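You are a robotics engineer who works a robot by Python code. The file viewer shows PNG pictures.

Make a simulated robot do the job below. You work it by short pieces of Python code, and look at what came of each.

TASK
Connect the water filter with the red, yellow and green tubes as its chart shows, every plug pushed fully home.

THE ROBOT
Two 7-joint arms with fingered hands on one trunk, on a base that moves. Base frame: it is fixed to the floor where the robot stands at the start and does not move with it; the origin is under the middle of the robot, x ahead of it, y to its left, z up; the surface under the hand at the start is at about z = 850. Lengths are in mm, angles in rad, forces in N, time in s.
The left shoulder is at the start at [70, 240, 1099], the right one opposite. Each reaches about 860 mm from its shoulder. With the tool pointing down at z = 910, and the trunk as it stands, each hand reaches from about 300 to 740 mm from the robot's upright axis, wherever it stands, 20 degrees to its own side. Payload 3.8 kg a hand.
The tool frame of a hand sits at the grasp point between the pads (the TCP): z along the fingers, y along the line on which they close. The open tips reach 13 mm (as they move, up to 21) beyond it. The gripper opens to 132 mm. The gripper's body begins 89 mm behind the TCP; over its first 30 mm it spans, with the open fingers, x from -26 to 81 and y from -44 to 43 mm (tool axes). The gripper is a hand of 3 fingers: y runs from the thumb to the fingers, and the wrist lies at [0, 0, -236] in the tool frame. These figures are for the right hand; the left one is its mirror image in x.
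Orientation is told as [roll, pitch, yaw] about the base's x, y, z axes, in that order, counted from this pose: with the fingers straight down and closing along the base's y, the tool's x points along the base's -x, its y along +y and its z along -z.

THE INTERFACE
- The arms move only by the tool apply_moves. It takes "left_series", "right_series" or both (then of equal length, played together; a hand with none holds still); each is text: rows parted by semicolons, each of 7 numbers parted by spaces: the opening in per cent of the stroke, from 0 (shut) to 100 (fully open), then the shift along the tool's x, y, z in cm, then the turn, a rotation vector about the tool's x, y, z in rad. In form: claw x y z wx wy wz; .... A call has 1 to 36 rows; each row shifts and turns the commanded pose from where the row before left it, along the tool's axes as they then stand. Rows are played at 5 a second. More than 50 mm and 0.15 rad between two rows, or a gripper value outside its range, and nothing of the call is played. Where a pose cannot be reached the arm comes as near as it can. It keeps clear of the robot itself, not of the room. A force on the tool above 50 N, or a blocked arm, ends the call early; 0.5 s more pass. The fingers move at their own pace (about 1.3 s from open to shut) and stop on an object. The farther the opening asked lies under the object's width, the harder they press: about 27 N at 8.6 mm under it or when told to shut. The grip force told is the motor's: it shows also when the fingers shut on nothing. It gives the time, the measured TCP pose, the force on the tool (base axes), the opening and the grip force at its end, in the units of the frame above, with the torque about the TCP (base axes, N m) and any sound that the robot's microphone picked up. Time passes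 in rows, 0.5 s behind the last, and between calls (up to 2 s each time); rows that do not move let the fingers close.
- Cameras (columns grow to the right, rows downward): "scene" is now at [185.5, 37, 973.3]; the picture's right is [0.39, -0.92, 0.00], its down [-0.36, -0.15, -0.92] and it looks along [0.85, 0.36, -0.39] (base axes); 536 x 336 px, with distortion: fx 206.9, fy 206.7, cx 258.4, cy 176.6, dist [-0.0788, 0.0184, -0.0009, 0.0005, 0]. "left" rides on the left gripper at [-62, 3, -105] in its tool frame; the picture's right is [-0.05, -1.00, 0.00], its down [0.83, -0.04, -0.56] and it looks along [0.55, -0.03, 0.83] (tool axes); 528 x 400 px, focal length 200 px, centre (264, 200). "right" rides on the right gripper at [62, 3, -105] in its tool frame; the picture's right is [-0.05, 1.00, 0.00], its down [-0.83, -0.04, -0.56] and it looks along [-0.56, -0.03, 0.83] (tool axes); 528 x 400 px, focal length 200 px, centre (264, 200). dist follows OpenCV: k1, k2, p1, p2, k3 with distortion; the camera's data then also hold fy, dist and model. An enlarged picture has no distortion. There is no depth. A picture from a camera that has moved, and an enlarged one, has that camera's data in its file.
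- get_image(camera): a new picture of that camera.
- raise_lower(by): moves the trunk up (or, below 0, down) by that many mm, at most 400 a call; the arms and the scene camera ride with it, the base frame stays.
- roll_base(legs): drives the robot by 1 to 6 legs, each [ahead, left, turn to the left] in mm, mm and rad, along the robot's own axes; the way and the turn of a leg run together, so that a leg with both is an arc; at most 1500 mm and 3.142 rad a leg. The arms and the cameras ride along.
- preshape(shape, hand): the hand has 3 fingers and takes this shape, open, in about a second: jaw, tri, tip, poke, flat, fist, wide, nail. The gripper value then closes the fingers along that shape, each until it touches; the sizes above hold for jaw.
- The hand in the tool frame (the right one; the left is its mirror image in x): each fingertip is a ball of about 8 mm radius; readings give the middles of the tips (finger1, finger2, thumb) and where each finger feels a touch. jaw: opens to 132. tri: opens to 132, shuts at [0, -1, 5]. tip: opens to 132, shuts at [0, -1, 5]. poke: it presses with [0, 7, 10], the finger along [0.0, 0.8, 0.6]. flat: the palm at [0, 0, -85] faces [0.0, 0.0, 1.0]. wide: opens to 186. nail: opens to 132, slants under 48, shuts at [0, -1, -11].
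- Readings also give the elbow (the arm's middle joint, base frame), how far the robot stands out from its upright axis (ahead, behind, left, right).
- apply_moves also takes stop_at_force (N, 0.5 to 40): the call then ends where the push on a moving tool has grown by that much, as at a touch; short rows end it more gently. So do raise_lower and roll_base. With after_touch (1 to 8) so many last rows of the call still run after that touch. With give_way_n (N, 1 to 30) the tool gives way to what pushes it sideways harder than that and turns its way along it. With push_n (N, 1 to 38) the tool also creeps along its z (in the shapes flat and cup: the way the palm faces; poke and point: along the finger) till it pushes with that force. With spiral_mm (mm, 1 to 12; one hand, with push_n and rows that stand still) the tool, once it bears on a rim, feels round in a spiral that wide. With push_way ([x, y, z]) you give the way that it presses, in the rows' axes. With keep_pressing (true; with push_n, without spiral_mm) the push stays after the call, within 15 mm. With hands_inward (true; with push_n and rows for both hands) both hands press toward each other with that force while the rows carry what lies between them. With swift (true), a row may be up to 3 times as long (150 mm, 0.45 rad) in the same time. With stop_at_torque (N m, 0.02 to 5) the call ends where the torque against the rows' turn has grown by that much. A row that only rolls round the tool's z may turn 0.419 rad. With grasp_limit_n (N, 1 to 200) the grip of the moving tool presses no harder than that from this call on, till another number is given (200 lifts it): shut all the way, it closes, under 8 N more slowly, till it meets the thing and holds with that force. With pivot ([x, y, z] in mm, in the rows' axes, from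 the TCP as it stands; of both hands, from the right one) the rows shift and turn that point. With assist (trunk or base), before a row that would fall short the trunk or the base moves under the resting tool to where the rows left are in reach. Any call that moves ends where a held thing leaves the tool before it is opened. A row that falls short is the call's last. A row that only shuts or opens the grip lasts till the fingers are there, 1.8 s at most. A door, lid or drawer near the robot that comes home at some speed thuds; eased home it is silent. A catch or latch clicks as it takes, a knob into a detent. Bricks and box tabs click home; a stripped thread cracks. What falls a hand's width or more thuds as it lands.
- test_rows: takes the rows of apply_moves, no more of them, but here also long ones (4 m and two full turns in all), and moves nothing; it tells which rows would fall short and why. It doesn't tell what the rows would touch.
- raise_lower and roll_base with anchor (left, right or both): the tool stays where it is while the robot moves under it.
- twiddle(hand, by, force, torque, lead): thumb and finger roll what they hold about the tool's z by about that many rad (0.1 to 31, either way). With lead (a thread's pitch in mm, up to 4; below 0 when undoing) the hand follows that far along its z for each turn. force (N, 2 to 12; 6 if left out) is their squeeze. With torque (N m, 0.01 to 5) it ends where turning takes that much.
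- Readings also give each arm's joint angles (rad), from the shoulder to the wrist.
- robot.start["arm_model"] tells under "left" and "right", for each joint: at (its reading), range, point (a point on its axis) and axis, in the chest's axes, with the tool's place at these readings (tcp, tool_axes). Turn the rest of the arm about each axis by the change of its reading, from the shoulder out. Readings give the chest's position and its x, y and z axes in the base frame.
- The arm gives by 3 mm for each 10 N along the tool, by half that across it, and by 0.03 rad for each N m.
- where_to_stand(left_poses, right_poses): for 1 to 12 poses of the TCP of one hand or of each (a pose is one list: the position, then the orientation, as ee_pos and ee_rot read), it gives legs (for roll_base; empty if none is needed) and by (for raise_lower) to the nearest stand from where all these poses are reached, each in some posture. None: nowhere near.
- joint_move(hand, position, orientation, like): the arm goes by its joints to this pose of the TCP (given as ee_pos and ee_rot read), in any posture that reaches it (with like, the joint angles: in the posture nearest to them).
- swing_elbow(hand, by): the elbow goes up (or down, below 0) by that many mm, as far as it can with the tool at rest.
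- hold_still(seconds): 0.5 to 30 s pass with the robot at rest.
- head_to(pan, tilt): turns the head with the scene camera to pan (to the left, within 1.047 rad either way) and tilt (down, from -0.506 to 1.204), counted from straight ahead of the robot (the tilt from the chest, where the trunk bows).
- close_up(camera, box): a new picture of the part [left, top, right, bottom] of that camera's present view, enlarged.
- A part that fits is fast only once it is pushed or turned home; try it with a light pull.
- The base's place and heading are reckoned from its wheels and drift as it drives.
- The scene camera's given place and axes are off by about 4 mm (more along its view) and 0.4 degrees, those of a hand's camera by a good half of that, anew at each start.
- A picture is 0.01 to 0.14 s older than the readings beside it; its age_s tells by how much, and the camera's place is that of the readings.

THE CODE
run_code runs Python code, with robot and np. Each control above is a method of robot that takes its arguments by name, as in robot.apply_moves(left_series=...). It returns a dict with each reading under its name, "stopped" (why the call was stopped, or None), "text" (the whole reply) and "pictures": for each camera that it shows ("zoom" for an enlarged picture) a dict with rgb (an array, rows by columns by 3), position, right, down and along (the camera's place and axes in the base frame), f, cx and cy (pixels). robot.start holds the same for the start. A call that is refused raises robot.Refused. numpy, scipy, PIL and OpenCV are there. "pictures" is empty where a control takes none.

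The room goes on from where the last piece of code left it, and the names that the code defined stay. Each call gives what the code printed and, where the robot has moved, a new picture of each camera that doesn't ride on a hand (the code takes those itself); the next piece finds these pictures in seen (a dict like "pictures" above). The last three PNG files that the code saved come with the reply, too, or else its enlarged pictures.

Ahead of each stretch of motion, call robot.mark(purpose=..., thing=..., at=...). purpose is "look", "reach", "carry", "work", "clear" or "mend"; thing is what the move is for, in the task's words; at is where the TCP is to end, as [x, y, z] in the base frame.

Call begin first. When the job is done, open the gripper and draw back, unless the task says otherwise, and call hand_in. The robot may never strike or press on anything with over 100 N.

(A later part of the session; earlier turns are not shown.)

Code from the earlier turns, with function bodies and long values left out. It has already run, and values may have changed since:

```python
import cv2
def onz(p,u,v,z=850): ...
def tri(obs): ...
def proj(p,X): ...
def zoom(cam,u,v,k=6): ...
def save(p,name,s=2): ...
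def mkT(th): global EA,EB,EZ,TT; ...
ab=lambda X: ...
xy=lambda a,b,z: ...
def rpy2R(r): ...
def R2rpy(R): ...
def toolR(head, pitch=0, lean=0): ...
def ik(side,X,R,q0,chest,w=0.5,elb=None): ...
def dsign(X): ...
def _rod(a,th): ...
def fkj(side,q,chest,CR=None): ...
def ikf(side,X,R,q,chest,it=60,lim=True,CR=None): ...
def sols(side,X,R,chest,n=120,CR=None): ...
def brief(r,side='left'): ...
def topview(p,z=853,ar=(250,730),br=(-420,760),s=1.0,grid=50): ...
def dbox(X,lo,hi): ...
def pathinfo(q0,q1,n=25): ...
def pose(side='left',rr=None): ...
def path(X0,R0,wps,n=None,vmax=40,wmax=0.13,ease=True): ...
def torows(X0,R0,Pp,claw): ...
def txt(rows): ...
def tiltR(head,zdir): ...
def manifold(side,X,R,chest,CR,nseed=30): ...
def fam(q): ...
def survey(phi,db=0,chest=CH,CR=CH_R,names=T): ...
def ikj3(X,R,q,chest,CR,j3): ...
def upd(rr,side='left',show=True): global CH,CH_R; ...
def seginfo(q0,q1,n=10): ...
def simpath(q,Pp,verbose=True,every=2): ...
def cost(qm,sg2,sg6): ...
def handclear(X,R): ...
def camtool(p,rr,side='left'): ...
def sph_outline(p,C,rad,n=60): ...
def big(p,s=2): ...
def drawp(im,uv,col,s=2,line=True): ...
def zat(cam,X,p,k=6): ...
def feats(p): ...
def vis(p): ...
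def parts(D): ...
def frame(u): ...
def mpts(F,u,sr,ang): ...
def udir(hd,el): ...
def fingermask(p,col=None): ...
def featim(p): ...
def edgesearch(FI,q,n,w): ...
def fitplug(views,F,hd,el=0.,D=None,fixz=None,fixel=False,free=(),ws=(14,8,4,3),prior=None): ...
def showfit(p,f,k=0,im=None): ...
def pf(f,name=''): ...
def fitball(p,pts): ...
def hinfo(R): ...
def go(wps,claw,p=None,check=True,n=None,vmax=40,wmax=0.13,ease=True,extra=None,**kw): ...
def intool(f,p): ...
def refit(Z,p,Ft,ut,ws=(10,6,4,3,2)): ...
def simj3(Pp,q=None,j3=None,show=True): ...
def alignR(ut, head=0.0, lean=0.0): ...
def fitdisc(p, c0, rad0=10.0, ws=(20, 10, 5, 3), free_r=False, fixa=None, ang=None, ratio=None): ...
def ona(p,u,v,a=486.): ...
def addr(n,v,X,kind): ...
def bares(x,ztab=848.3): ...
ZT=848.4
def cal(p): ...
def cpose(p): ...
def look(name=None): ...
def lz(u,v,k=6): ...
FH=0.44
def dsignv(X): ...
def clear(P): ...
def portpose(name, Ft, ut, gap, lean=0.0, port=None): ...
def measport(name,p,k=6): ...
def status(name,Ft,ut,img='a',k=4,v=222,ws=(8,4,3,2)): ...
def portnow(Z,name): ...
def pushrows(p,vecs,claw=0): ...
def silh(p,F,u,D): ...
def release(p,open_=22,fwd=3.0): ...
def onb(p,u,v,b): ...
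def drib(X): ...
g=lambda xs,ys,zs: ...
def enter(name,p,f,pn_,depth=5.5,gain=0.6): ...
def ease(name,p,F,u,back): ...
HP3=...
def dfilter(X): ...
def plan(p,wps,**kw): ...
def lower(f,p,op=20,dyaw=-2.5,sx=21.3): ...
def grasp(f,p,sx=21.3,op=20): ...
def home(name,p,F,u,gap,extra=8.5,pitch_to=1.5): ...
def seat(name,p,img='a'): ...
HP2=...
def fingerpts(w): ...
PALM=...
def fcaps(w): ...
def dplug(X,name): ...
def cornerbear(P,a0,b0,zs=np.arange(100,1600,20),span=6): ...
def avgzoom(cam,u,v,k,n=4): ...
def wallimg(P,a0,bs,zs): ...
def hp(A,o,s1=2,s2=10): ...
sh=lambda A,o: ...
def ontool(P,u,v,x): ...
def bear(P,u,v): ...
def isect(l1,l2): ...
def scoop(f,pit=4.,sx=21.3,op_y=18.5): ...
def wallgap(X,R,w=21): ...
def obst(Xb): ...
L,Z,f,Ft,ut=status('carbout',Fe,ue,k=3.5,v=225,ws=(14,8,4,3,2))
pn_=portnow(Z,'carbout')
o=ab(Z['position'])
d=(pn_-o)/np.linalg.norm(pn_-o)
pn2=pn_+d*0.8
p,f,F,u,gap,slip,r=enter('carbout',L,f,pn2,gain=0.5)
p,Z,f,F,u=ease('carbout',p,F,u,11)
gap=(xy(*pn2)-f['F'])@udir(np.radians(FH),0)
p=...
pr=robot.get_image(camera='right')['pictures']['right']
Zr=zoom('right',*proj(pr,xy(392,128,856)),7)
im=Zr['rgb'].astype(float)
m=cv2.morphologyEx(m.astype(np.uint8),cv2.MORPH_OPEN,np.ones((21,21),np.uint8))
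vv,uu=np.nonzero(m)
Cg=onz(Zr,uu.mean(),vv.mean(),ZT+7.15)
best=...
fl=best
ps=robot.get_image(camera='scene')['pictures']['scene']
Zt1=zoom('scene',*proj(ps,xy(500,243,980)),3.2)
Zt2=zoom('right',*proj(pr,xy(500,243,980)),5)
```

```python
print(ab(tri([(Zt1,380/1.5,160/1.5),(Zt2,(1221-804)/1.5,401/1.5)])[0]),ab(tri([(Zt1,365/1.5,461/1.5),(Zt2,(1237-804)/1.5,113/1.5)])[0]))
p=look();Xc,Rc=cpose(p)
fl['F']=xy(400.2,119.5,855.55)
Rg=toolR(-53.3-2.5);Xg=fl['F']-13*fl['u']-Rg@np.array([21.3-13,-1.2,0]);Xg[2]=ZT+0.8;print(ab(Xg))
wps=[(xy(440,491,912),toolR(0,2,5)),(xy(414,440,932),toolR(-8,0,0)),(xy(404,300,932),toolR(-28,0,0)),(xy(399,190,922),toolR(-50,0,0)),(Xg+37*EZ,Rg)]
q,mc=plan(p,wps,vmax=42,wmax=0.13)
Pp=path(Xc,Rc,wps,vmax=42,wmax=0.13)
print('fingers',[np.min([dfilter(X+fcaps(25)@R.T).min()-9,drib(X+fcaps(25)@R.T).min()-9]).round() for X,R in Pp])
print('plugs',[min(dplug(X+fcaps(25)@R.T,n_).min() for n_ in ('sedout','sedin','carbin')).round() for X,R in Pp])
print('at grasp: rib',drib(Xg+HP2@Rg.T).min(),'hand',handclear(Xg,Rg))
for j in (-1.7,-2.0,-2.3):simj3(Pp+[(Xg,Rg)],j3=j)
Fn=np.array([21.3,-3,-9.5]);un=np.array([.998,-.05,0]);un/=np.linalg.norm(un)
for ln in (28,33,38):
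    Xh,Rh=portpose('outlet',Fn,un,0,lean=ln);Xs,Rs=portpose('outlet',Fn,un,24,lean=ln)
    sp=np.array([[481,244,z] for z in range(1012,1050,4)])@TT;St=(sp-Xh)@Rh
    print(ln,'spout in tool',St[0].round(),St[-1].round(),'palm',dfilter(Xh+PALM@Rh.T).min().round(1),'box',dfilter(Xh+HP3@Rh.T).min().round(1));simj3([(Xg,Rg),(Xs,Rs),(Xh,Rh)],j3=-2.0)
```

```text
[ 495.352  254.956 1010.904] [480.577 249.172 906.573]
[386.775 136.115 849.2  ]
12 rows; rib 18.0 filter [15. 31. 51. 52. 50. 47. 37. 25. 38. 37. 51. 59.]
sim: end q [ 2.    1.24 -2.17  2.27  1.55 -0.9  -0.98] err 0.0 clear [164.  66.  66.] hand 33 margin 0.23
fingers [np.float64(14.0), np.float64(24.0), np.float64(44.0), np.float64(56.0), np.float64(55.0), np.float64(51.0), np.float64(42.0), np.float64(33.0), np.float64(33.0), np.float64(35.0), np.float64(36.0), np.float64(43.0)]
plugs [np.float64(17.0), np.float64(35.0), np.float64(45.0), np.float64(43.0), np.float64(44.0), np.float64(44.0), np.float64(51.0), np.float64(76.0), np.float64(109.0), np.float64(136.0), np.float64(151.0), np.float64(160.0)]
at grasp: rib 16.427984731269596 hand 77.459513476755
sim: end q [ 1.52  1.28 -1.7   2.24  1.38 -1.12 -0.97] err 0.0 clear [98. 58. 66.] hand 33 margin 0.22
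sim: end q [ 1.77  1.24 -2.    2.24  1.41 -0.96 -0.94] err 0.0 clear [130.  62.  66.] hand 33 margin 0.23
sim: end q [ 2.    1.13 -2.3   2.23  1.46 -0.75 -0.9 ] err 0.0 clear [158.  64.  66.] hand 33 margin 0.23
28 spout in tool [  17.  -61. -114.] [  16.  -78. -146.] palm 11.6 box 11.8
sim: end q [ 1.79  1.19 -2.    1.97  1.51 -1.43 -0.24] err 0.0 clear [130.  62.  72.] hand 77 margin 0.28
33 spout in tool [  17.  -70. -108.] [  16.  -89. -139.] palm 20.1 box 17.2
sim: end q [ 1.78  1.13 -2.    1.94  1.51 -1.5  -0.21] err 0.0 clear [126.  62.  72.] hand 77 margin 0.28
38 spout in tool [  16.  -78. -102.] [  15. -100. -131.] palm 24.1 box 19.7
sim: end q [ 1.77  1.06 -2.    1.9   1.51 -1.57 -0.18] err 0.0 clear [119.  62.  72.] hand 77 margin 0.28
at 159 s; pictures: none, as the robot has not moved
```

```python
robot.mark(purpose='reach',thing='green tube, second plug',at=[float(v) for v in Xg])
r=go(wps,lambda n:np.r_[[18]*3,[20]*(n-3)],p,vmax=42,wmax=0.13)
p=look();Z=lz(*proj(p,fl['F']-12*fl['u']),4.5);f=fitplug([Z],fl['F'],fl['hd'],ws=(30,20,10,5,3,2));pf(f);save(showfit(Z,f),'a',1)
save(p['rgb'],'b',2);print(ab(cpose(p)[0]),hinfo(cpose(p)[1]))
save(zoom('right',290,255,4)['rgb'][::-1,::-1],'c',2)
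```

```text
t 161.8 stop None | pos [388.8 137.9 887.1] rot [-0.001, -0.003, 2.436] F [-0.6 -0.6 -0.4] T [0.01, 0.02, -0.01] w 25.4 g 0.0
   q [1.787, 1.302, -1.92, 2.264, 1.506, -1.044, -0.991] elb [ 353.  393. 1276.] chest [-14.3, -0.1, 1181.1] tips [[-11.8, 21.1, -10.7], [11.9, 21.6, -10.8], [-0.3, -22.0, -12.2]]
    ["left joints allow a turn about the tool's z of: [1.92, -4.014]"]
    clear [145.  67.  67.]
 front [396.71 125.56 858.1 ] hd -53.41 el -2.42 res 0.30 [242]
[386.737 137.441 885.834] head -55.71 pitch -0.26 lean(y up) -0.23
at 162 s; pictures: scene, a.png, b.png, c.png
```

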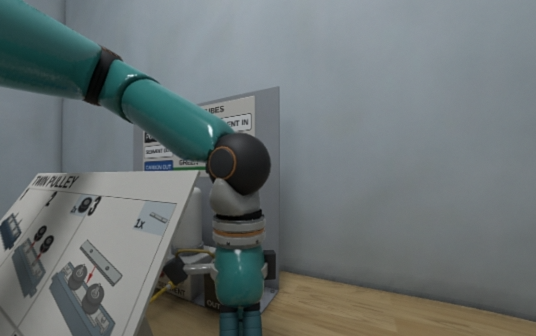

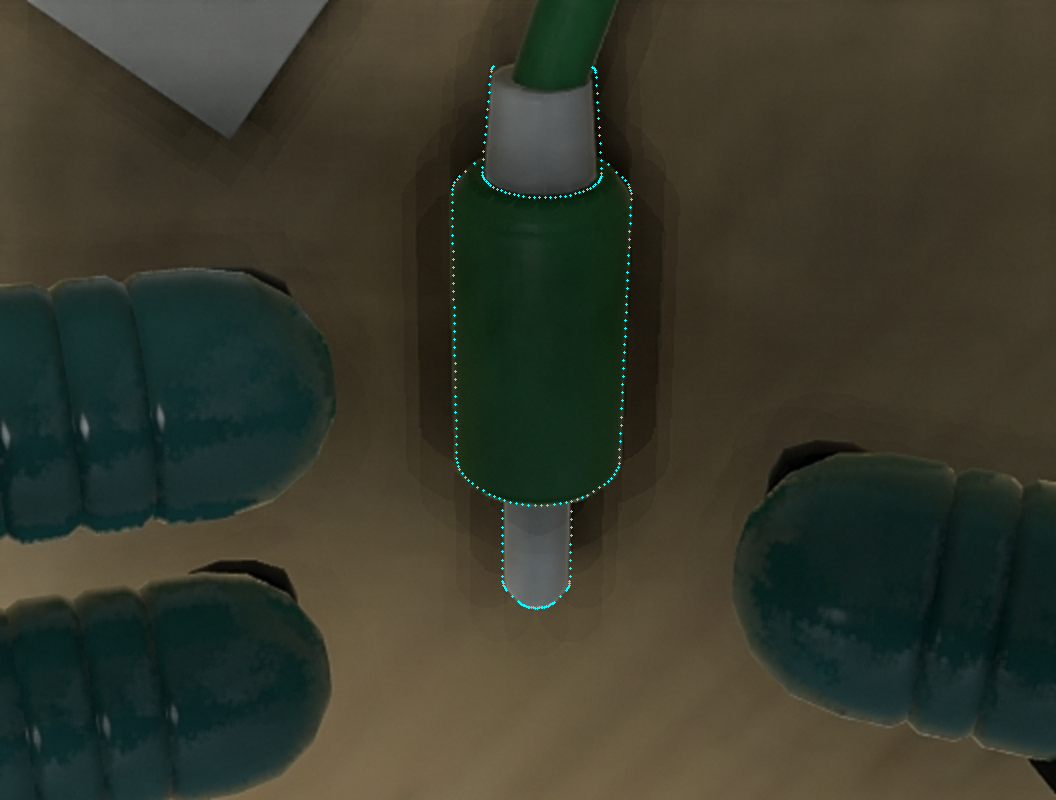

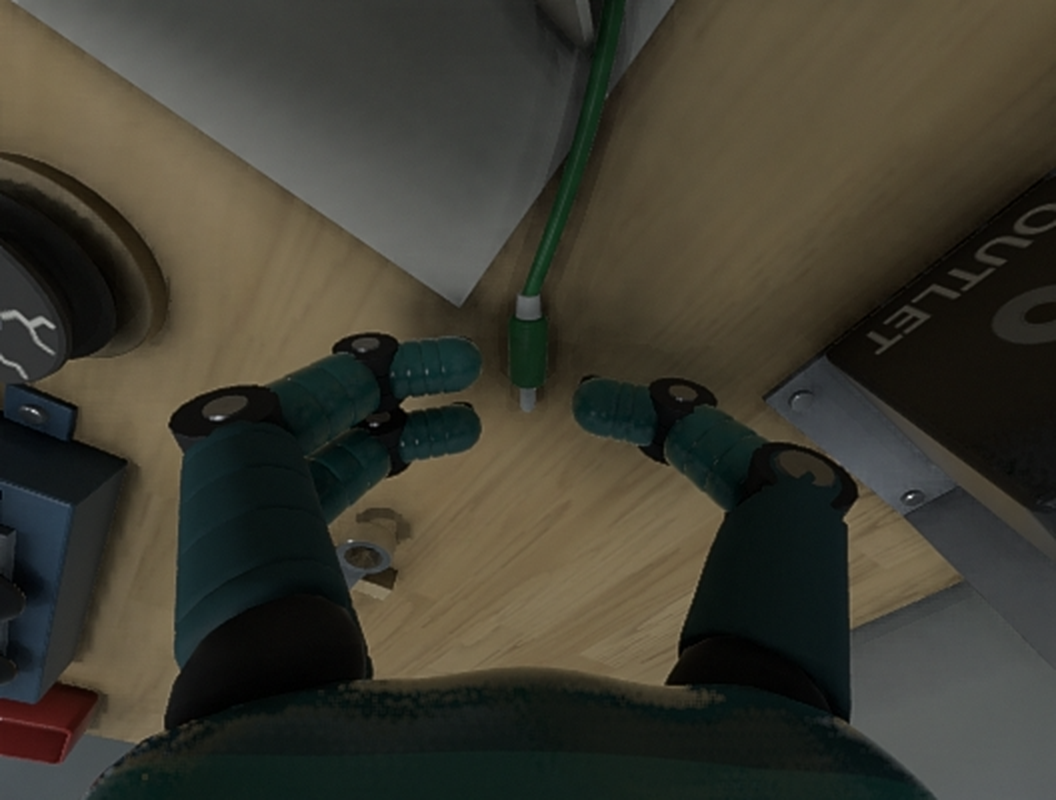

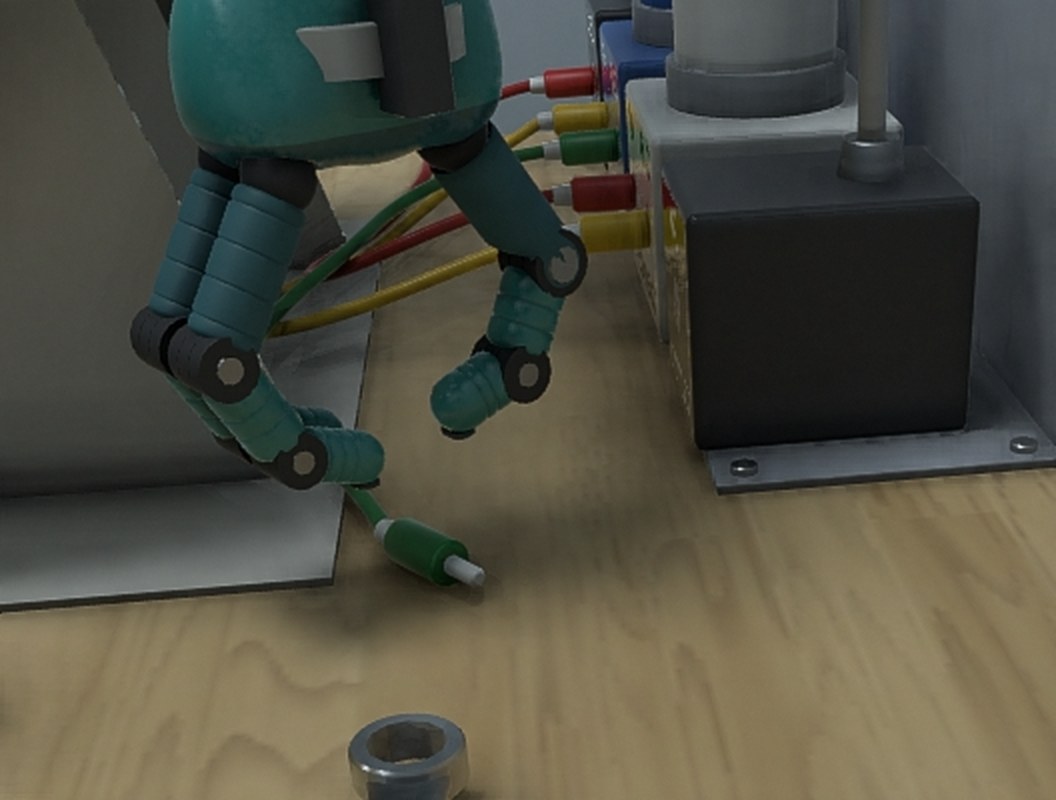

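```python
Ck=onz(p,460/2,306/2,ZT+2.6);print(ab(Ck))
ff=fitplug([Z],f['F']+np.array([0,0,-1.2])+1.0*udir(f['hd'],0),f['hd'],ws=(5,3,2),fixz=ZT+8.2,fixel=True);pf(ff)
Rg=toolR(np.degrees(ff['hd'])-2.5);Xg=ff['F']-13*udir(ff['hd'],0)-Rg@np.array([21.3-13,-1.2,0]);Xg[2]=ZT+0.8
print('corner in tool',(Rg.T@(Ck-Xg)).round(1),'rib',drib(Xg+HP2@Rg.T).min());simj3([(Xg,Rg)])
```

```text
[359.747 132.557 851.   ]
 front [397.35 124.7  856.59] hd -53.32 el -0.02 res 0.24 [242]
corner in tool [-6.3 24.9 -1.8] rib 10.795417321616734
sim: end q [ 1.67  1.27 -1.92  2.24  1.39 -1.   -0.95] err 0.0 clear [124.  58.  70.] hand 75 margin 0.27
at 162 s; pictures: none, as the robot has not moved
```

```python
Rg=toolR(np.degrees(ff['hd'])-4.0);Xg=ff['F']-13*udir(ff['hd'],0)-Rg@np.array([21.6-13,-1.2,0]);Xg[2]=ZT+0.8
Xc,Rc=cpose(p);yy=Rg[:,1]
Pp=[(Xc+(Xg-2*yy-Xc)*0.3,Rc),(Xg-2.5*yy+14*EZ,Rg),(Xg-3.5*yy+5*EZ,Rg),(Xg-8.5*yy+1*EZ,Rg)]
r=upd(robot.apply_moves(left_series=txt(torows(Xc,Rc,Pp,18))))
p=look();Z=lz(266,205,4);f=fitplug([Z],ff['F']-2*yy,ff['hd'],ws=(20,14,8,5,3,2));pf(f);F,u=intool(f,p);save(showfit(Z,f),'a',1)
Xc,Rc=cpose(p);print(ab(Xc),'corner in tool',(Rc.T@(Ck-Xc)).round(1));save(np.clip(p['rgb']*1.4,0,255).astype(np.uint8),'b',2)
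```

```text
t 163.0 stop None | pos [393.  144.7 852.1] rot [0.009, 0.005, 2.411] F [ 0.1 -0.2  0. ] T [-0.02, 0.02, -0.03] w 24.6 g 0.1
   q [1.712, 1.276, -1.963, 2.213, 1.429, -0.965, -1.03] elb [ 359.  391. 1256.] chest [-14.4, 0.5, 1180.8] tips [[-12.5, 20.2, -11.0], [12.4, 19.3, -10.9], [0.3, -20.8, -12.0]]
    ["left joints allow a turn about the tool's z of: [1.92, -4.014]"]
    clear [131.  66.  78.]
 front [398.49 127.15 858.93] hd -51.34 el -2.39 res 0.40 [219]
  in tool: front [17.65  4.2  -7.91] yaw -5.85 pitch(up) -2.63
[392.419 144.19  850.891] corner in tool [-7.9 33.8  0.1]
at 163 s; pictures: scene, a.png, b.png
```

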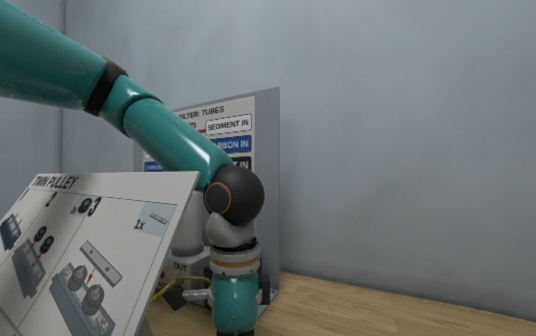

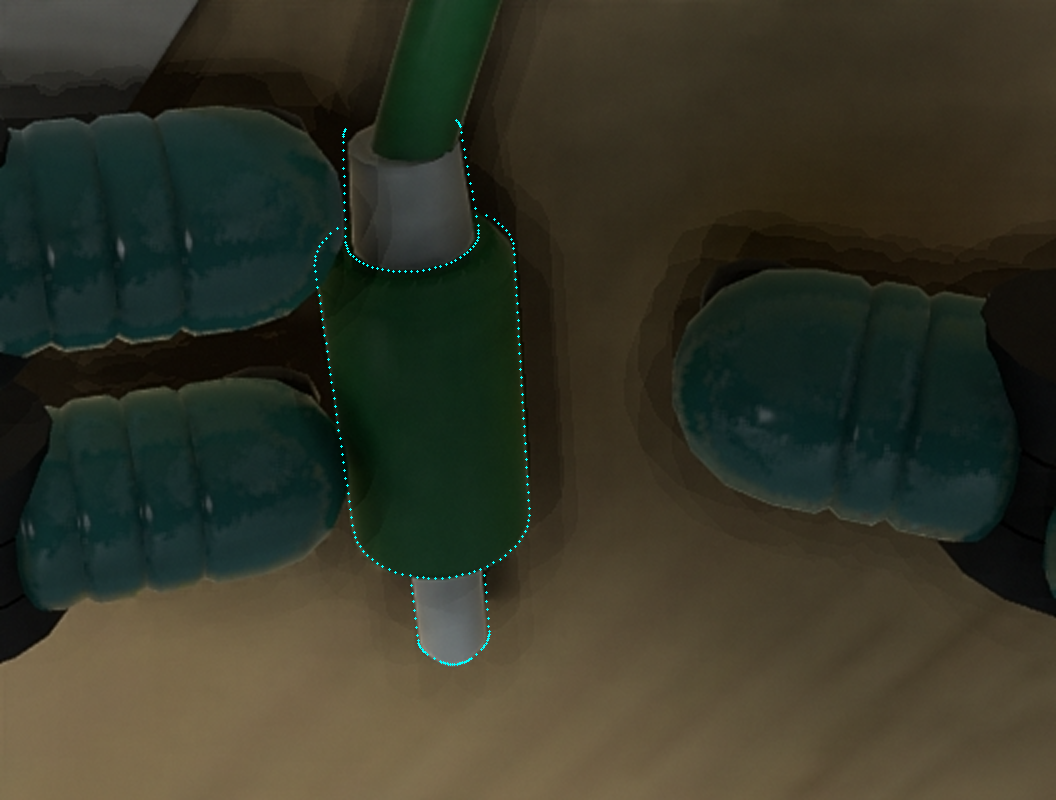

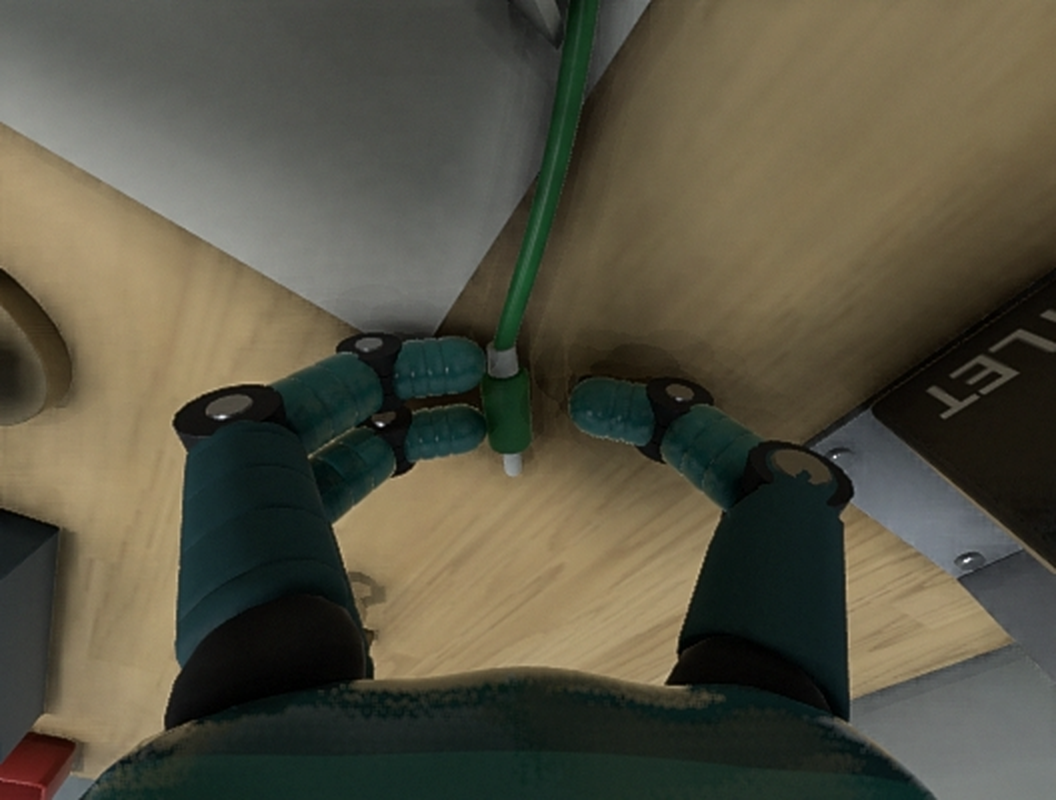

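```python
r=upd(robot.apply_moves(left_series='18 -0.28 0.05 0 0 0 0; 18 0 0 0 0 0 0; 18 0 0 0 0 0 0',push_n=4),show=False);print('pressed',ab(r['left_ee_pos']),r['left_contact_force'])
p=look();Z=lz(266,205,4);f,F,u=refit(Z,p,F+np.array([2.8,-0.5,-3]),u,ws=(14,8,5,3,2))
if 19.0<F[0]<22.5 and F[2]<-7.5:
    r=upd(robot.apply_moves(left_series='0 0 0 0 0 0 0;'*4+'0 0 0 0 0 0 0',push_n=4,grasp_limit_n=6))
    p=look();Z=lz(266,210,4.3)
    f,Ft,ut=refit(Z,p,np.array([F[0],-2,F[2]]),np.array([0.998,-0.04,0.02]),ws=(20,10,5,3,2))
print(ab(cpose(p)[0]),hinfo(cpose(p)[1]));save(showfit(Z,f),'a',1)
```

```text
pressed [391.494 147.109 847.6  ] [0.8, 0.1, 2.5]
 front [398.69 126.86 856.82] hd -50.84 el -1.41 res 0.28 [234]
  in tool: front [ 21.03   3.1  -10.97] yaw -6.40 pitch(up) -1.67
t 165.9 stop None | pos [391.2 146.7 847.4] rot [0.007, 0.005, 2.409] F [-0.6 -0.7  3.6] T [0.01, 0.01, -0.03] w 6.2 g 6.0
   q [1.7, 1.274, -1.967, 2.217, 1.412, -0.96, -1.019] elb [ 357.  390. 1255.] chest [-14.5, 0.3, 1180.8] tips [[-12.4, 6.1, -11.0], [11.7, 12.3, -11.1], [0.8, -15.3, -12.1]]
    ['left_touch: [[-9.5, 5.1, -5.4], [11.6, 5.8, -11.2], [-0.5, -10.4, -10.9]]', "left joints allow a turn about the tool's z of: [1.92, -4.014]"]
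    clear [129.  63.  78.]
 front [401.74 130.17 857.51] hd -58.16 el -2.37 res 0.29 [173]
  in tool: front [ 20.08  -1.5  -12.18] yaw 0.91 pitch(up) -2.63
[389.576 146.152 845.256] head -57.23 pitch 0.25 lean(y up) 0.38
at 166 s; pictures: scene, a.png
```

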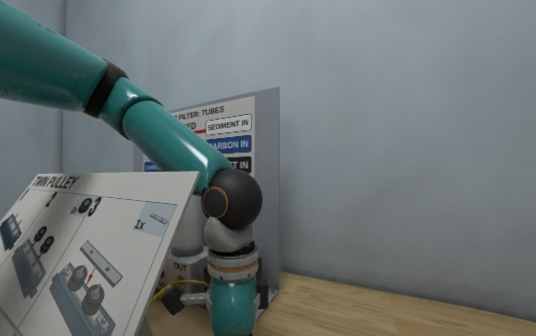

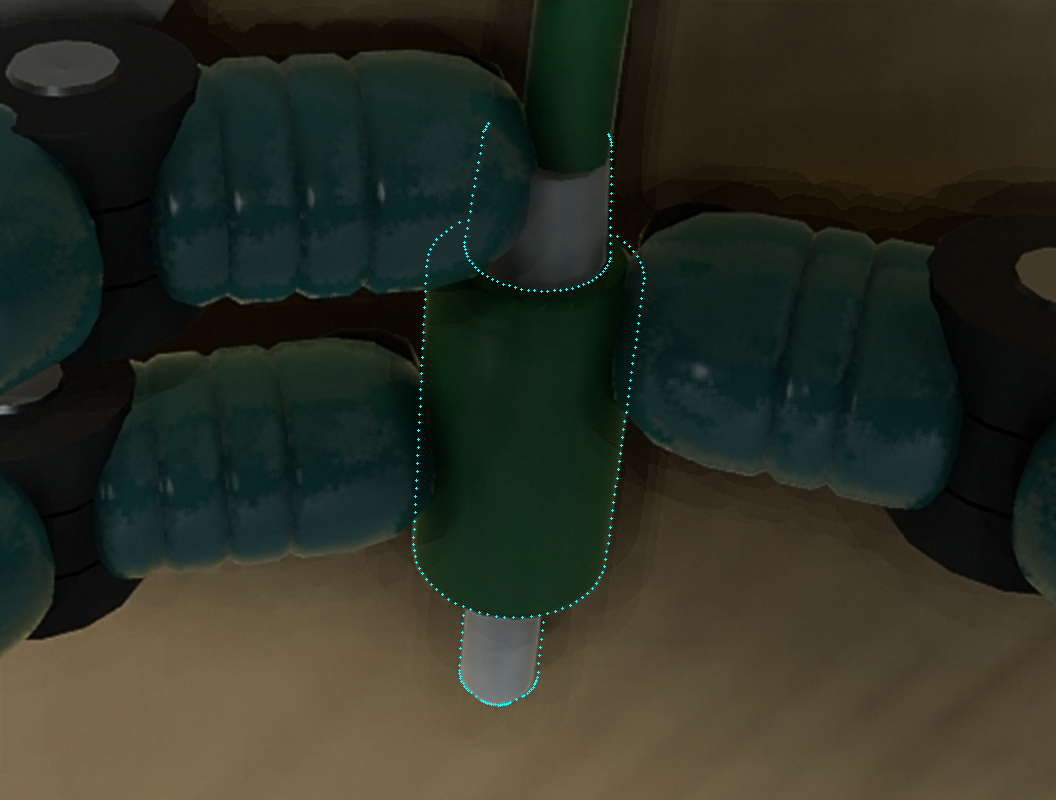

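```python
Fe=np.array([21.3,-1.5,-10.5]);ue=np.array([1,0.005,0.02]);ue/=np.linalg.norm(ue)
Xc,Rc=cpose(p)
Xs,Rs=portpose('outlet',Fe,ue,24.3,lean=29);print(ab(Xs),hinfo(Rs))
wps=[(Xc+xy(3,1,15),Rc),(xy(410,172,882),toolR(-50,0,4)),(xy(421,218,890),toolR(-28,0,16)),(Xs,Rs)]
q,mc=plan(p,wps,vmax=20,wmax=0.1)
Pp=path(Xc,Rc,wps,vmax=20,wmax=0.1)
print('fingers',[np.min([dfilter(X+fcaps(8)@R.T).min()-9,drib(X+fcaps(8)@R.T).min()-9]).round() for X,R in Pp])
print('tip a',[ab(X+R@(Fe+14.3*ue))[0].round() for X,R in Pp])
for j in (-1.7,-2.2):simj3(Pp,j3=j)
print(robot.test_rows(left_series=txt(torows(Xc,Rc,Pp,0)))['text'])
```

```text
[436.997 245.564 882.334] head 0.14 pitch 1.14 lean(y up) -29.00
14 rows; rib 10.0 filter [52. 48. 32. 15. 14. 16. 20. 23. 25. 27. 25. 22. 21. 20.]
sim: end q [ 1.74  1.2  -1.97  2.06  1.45 -1.46 -0.1 ] err 0.1 clear [130.  64.  70.] hand 62 margin 0.24
fingers [np.float64(39.0), np.float64(36.0), np.float64(24.0), np.float64(20.0), np.float64(23.0), np.float64(27.0), np.float64(31.0), np.float64(34.0), np.float64(35.0), np.float64(36.0), np.float64(32.0), np.float64(27.0), np.float64(24.0), np.float64(23.0)]
tip a [np.float64(411.0), np.float64(414.0), np.float64(426.0), np.float64(435.0), np.float64(440.0), np.float64(445.0), np.float64(449.0), np.float64(453.0), np.float64(457.0), np.float64(461.0), np.float64(466.0), np.float64(469.0), np.float64(471.0), np.float64(472.0)]
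sim: end q [ 1.54  1.23 -1.7   2.06  1.39 -1.61 -0.12] err 0.1 clear [102.  59.  70.] hand 62 margin 0.24
sim: end q [ 1.92  1.13 -2.2   2.05  1.52 -1.31 -0.09] err 0.1 clear [153.  66.  70.] hand 62 margin 0.25
every row is in reach
left fingertips at the last pose, as now bent (base frame): [[349.0, 340.0, 890.0], [374.0, 341.0, 887.0], [356.0, 361.0, 901.0]]
at 166 s; pictures: scene
```

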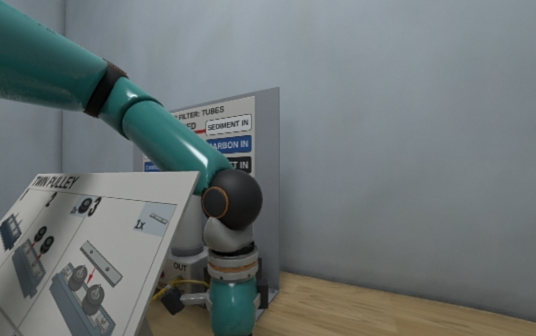

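```python
robot.mark(purpose='carry',thing='green tube, second plug to OUTLET IN',at=[float(v) for v in Xs])
r=go(wps,0,p,vmax=20,wmax=0.1)
L,Z,f,Ft,ut=status('outlet',Fe,ue,k=3.5,v=225,ws=(14,8,4,3,2))
pn_=portnow(Z,'outlet');print(hinfo(cpose(L)[1]))
save(L['rgb'],'b',2)
save(zoom('right',*proj(pr,xy(450,235,940)),4)['rgb'][::-1,::-1],'c',2)
```

```text
t 169.2 stop None | pos [437.6 246.7 883.8] rot [-0.507, 0.019, -2.879] F [0.  0.5 0.3] T [-0.04, 0.01, -0.03] w 5.8 g 6.3
   q [1.777, 1.189, -2.016, 2.056, 1.463, -1.431, -0.106] elb [ 371.  363. 1268.] chest [-14.9, 0.3, 1181.3] tips [[-12.4, 6.1, -11.0], [11.7, 12.3, -11.1], [0.8, -15.3, -12.1]]
    ['left_touch: [[-5.2, 4.1, -11.1], [12.2, 4.8, -11.0], [-0.1, -8.6, -12.1]]', "left joints allow a turn about the tool's z of: [2.793, -3.142]"]
    clear [136.  98. 115.]
 front [458.59 241.58 892.22] hd -0.62 el 0.89 res 0.19 [152]
  in tool: front [ 21.45  -1.75 -11.43] yaw 0.43 pitch(up) 0.03
  gap body-face 23.81 | tip: past face -9.51, left -0.53, up -0.22 | tool [437.4 245.7 881. ]
  port now [482.56 242.27 892.68] 0.07 84
head -0.23 pitch 1.07 lean(y up) -29.09
at 169 s; pictures: scene, a.png, b.png, c.png
```

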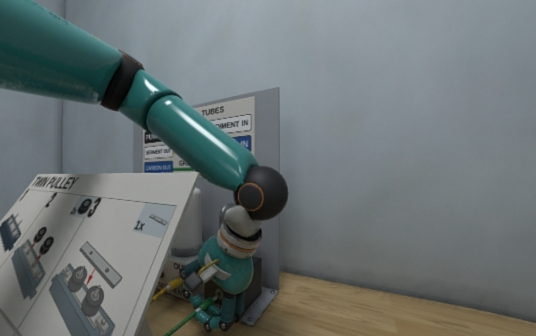

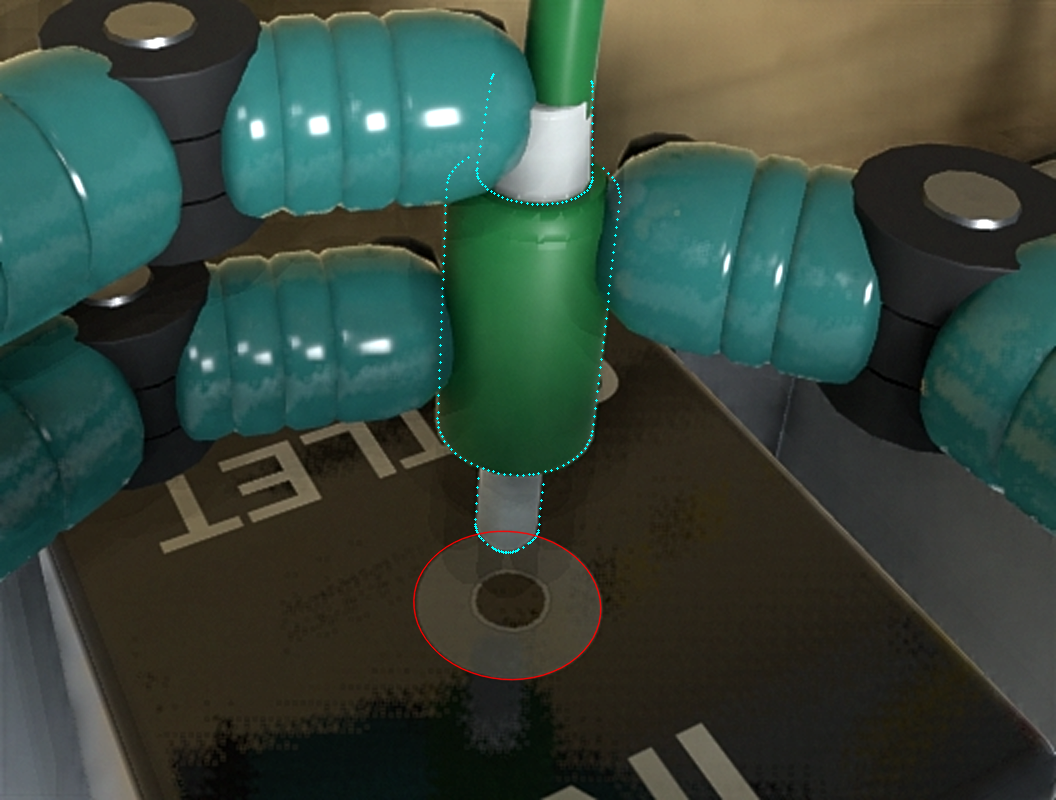

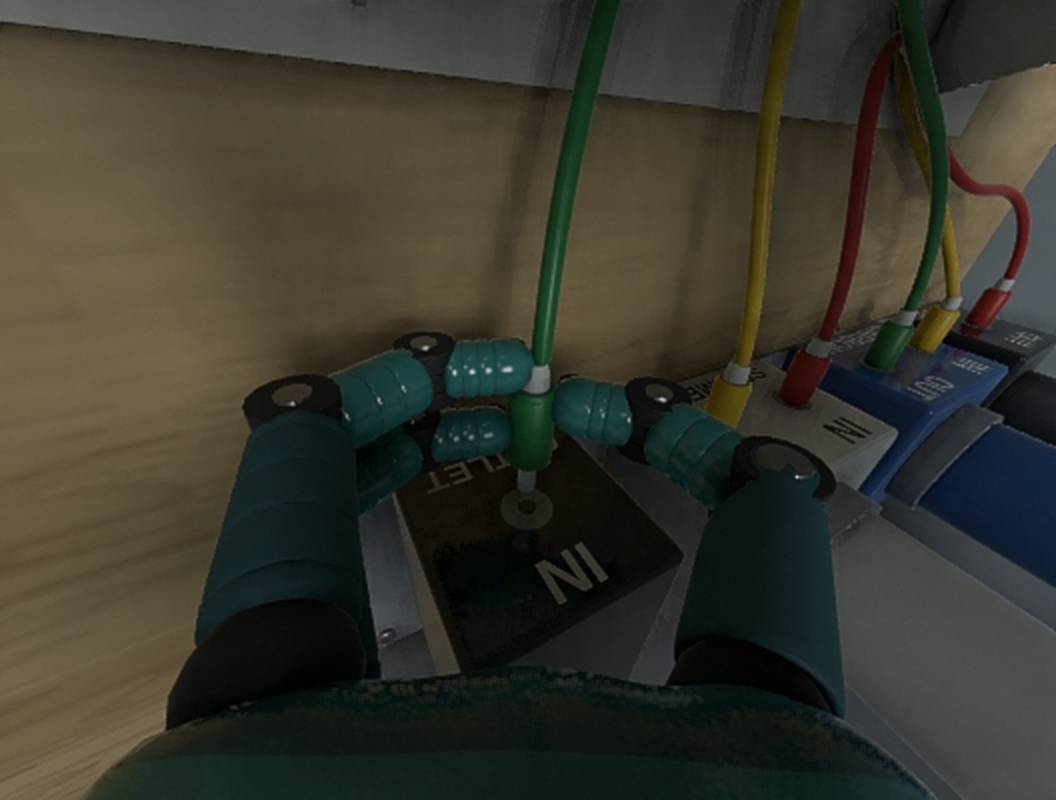

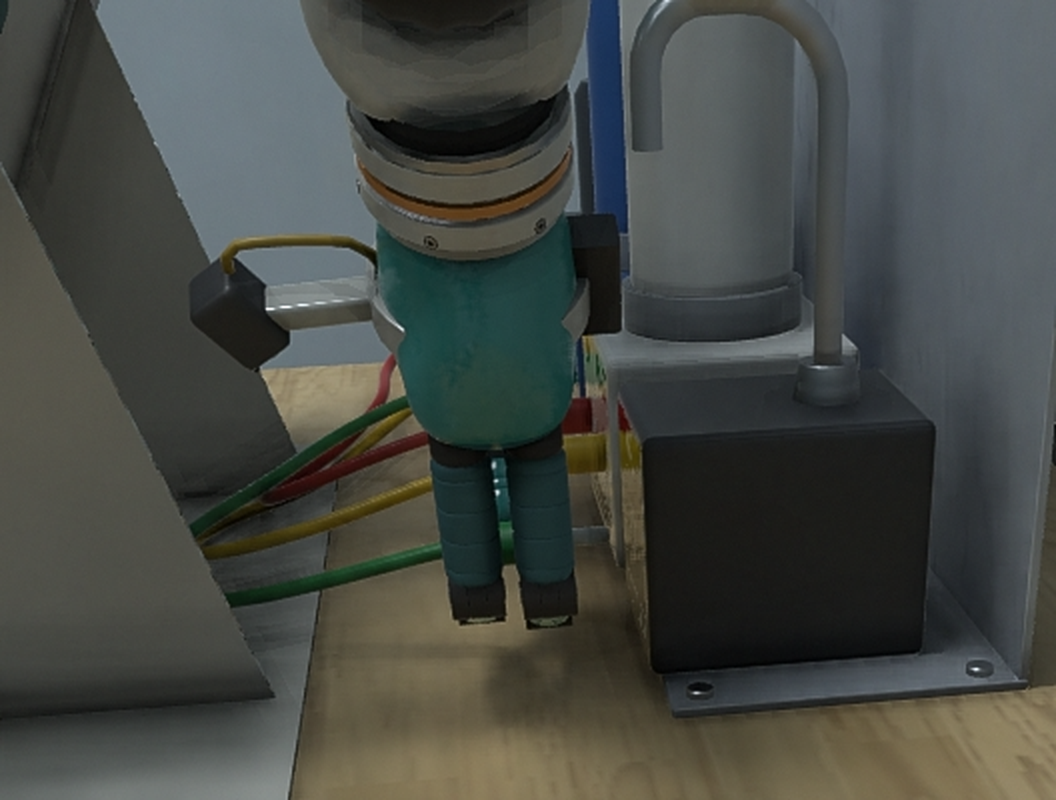

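```python
robot.mark(purpose='work',thing='green plug into OUTLET IN',at=[float(v) for v in portpose('outlet',Ft,ut,0,lean=29,port=pn_)[0]])
p,f,F,u,gap,slip,r=enter('outlet',L,f,pn_,gain=0.5)
print(gap,slip)
if gap<11 and slip<2.5:
    r,p,Z,f,F,u=home('outlet',p,F,u,gap)
    print([l for l in r['text'].split('\n') if 'heard' in l],r['stopped'])
save(zoom('right',*proj(pr,xy(450,235,940)),4)['rgb'][::-1,::-1],'c',2)
```

```text
enter: stop None F [-4.6 -0.7 -0.3]
 front [469.99 241.46 895.44] hd 0.21 el -0.25 res 0.28 [109]
  in tool: front [ 19.79  -1.31 -12.98] yaw 1.08 pitch(up) -0.15
  gap body-face 12.57 | tip: past face 1.74, left -0.77, up 2.70 | tool [450.2 246.2 883.3]
12.569662089221357 2.3086042733256993
at 171 s; pictures: scene, a.png, c.png
```

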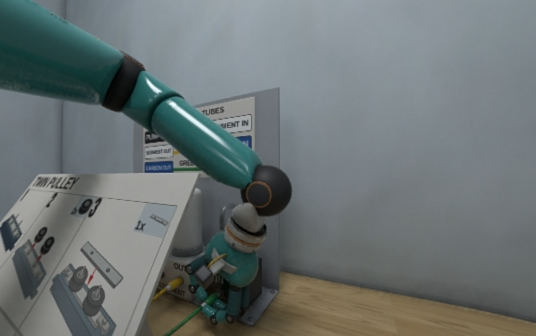

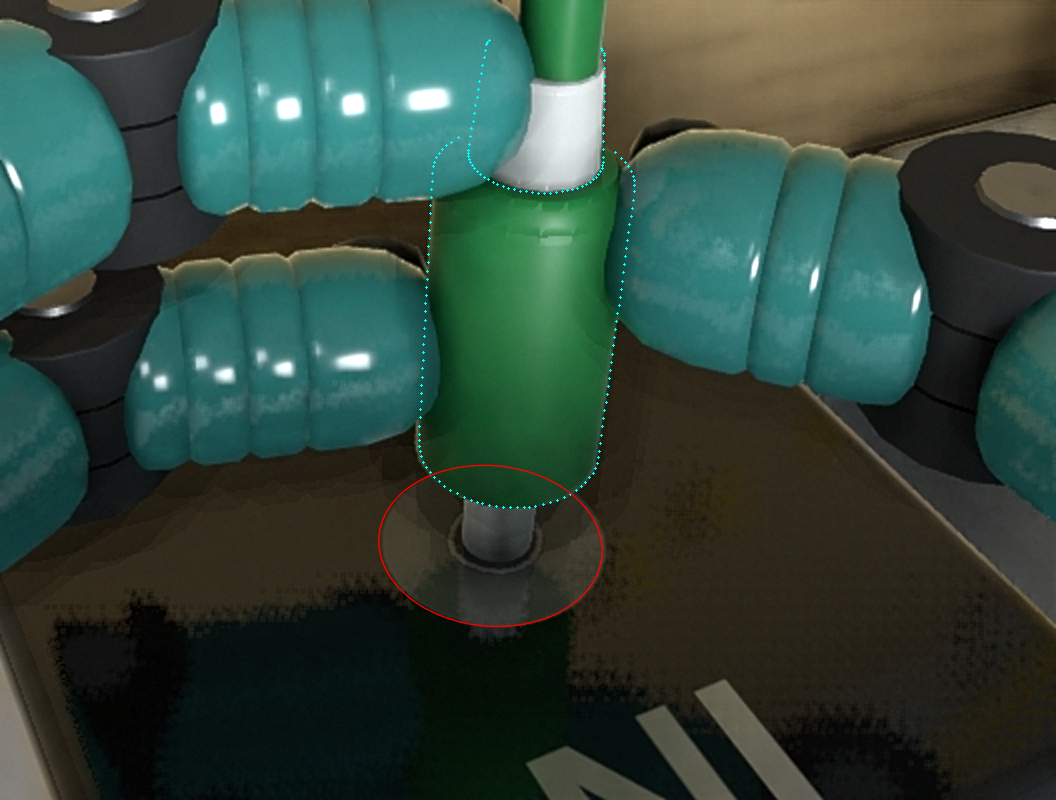

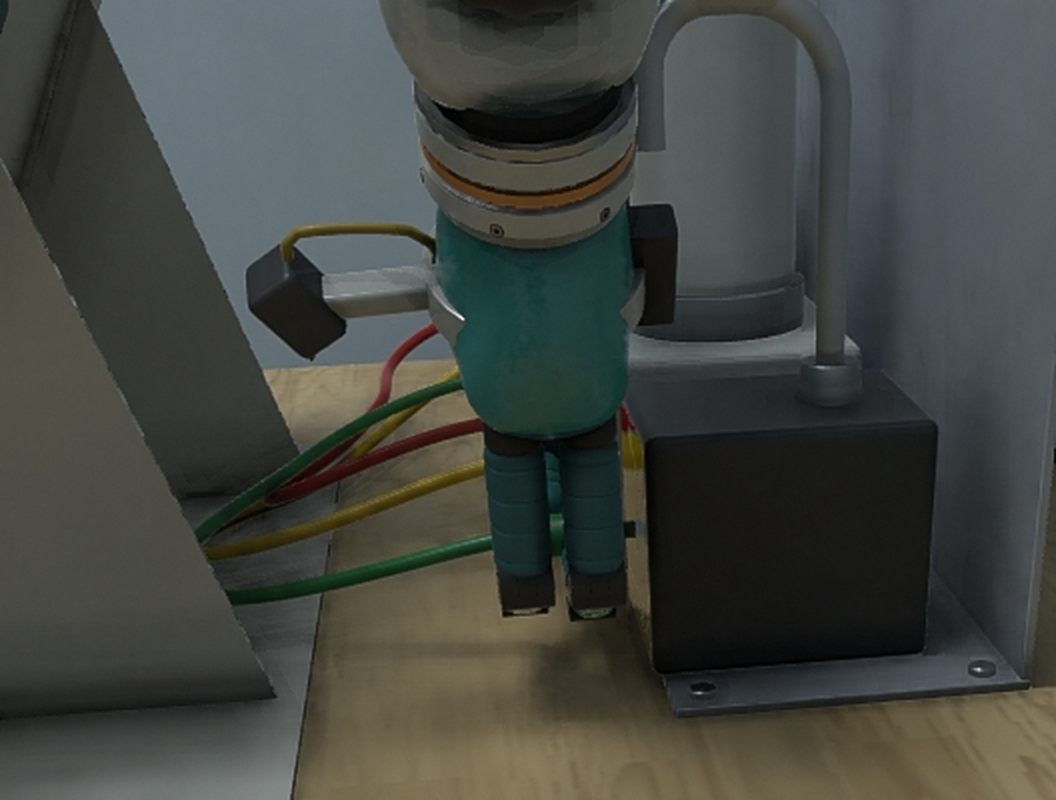

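```python
r,p,Z,f,F,u=home('outlet',p,Ft,ut,10.8,pitch_to=0.5)
print([l for l in r['text'].split('\n') if 'heard' in l],r['stopped'])
save(zoom('right',*proj(pr,xy(470,235,920)),5)['rgb'][::-1,::-1],'c',2)
```

```text
t 173.2 stop stopped in row 8 (left hand): the force on the tool changed by as much as was asked; the commanded pose now lies on the row's line, as far along as the tool got | pos [460.5 246.6 884.3] rot [-0.511, 0.007, -2.859] F [-8.2 -1.4  2.5] T [0.03, -0.06, -0.01] w 4.7 g 14.3
   q [1.763, 1.166, -1.993, 1.944, 1.503, -1.442, -0.183] elb [ 375.  356. 1266.] chest [-15.2, 0.3, 1181.6] tips [[-12.5, 5.7, -10.9], [12.3, 10.9, -9.8], [0.0, -14.0, -11.3]]
    ['left_touch: [[-6.7, 4.2, -10.7], [11.9, 6.0, -11.5], [-0.2, -8.0, -12.1]]', "left joints allow a turn about the tool's z of: [2.793, -3.142]", 'heard: snap', "stopped in row 8 (left hand): the force on the tool changed by as much as was asked; the commanded pose now lies on the row's line, as far along as the tool got"]
    clear [133. 115. 144.]
 front [478.79 242.96 895.02] hd 1.71 el -0.82 res 0.31 [103]
  in tool: front [ 19.58  -1.61 -12.75] yaw -0.11 pitch(up) -1.41
  gap body-face 3.76 | tip: past face 10.55, left 1.03, up 2.13 | tool [459.2 247.5 883. ]
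head 0.92 pitch 0.36 lean(y up) -29.42
['heard: snap'] stopped in row 8 (left hand): the force on the tool changed by as much as was asked; the commanded pose now lies on the row's line, as far along as the tool got
at 173 s; pictures: scene, a.png, c.png
```

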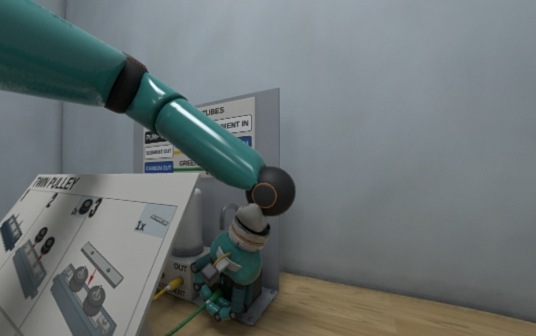

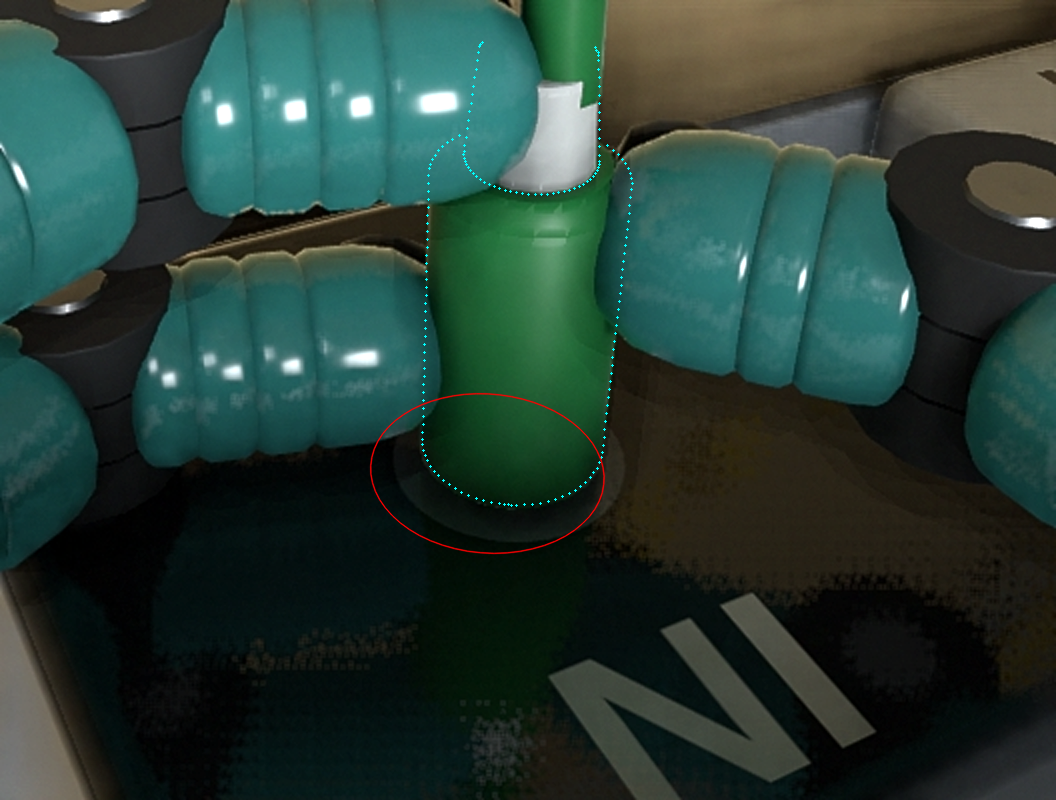

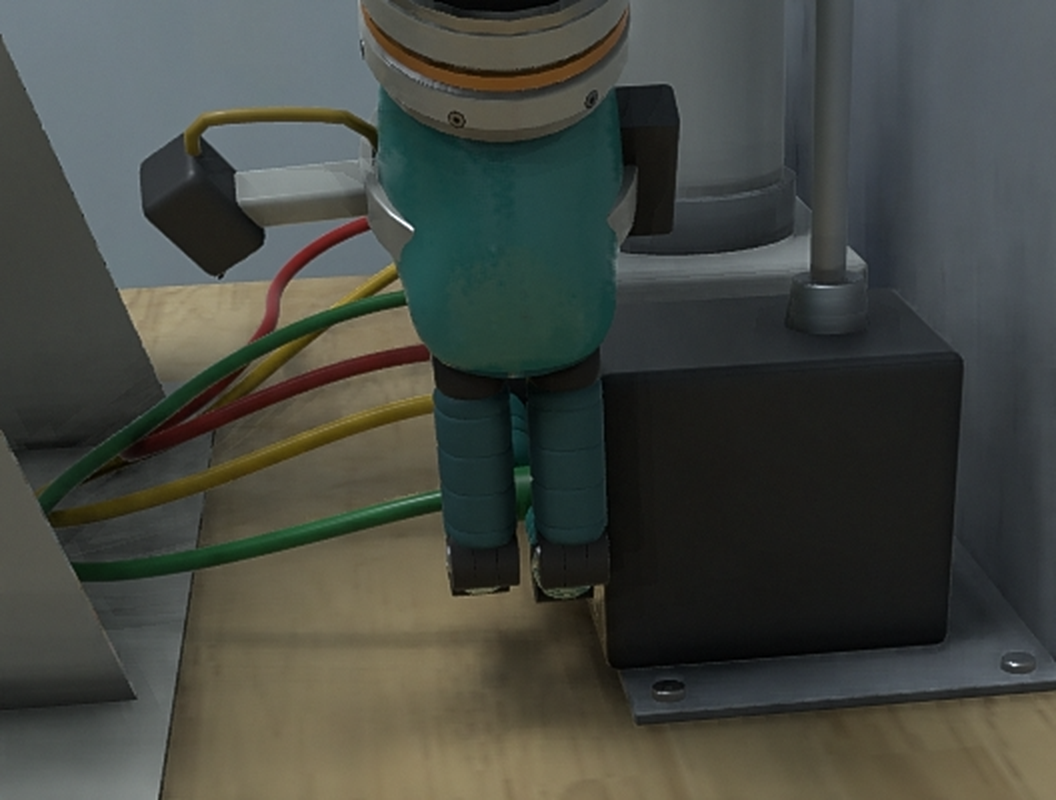

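```python
f0=f['F'].copy()
p,Z,f,F,u=ease('outlet',p,F,u,6.5)
moved=(f0-f['F'])@EA;print('plug came back by',moved)
if moved<1.8:
    robot.mark(purpose='clear',thing='green plug in OUTLET IN',at=[float(v) for v in xy(430,120,1000)])
    r=release(p,open_=22,fwd=1.5)
    p=look();seat('outlet',p,'b');print(ab(cpose(p)[0]),r.get('left_touch'),r['left_contact_force'])
    save(zoom('right',*proj(pr,xy(470,235,900)),7)['rgb'][::-1,::-1],'c',2)
```

```text
pull F [ 3.7 -1.4  1.1] []
 front [478.52 241.36 895.54] hd 1.80 el -0.88 res 0.27 [101]
  in tool: front [ 20.14  -1.39 -12.27] yaw 0.29 pitch(up) -2.13
  gap body-face 4.04 | tip: past face 10.26, left -0.55, up 2.64 | tool [458.5 245.8 883.8]
plug came back by 0.2738907718165423
outlet front [480.67 240.83 895.94] hd 0.30 el 1.83 res 0.69 [205]
  disc [482.82 241.93 894.04] res 0.13 64 -> gap -0.05
[452.591 246.479 885.121] None [-0.4, -0.3, 0.1]
at 175 s; pictures: scene, a.png, b.png, c.png
```

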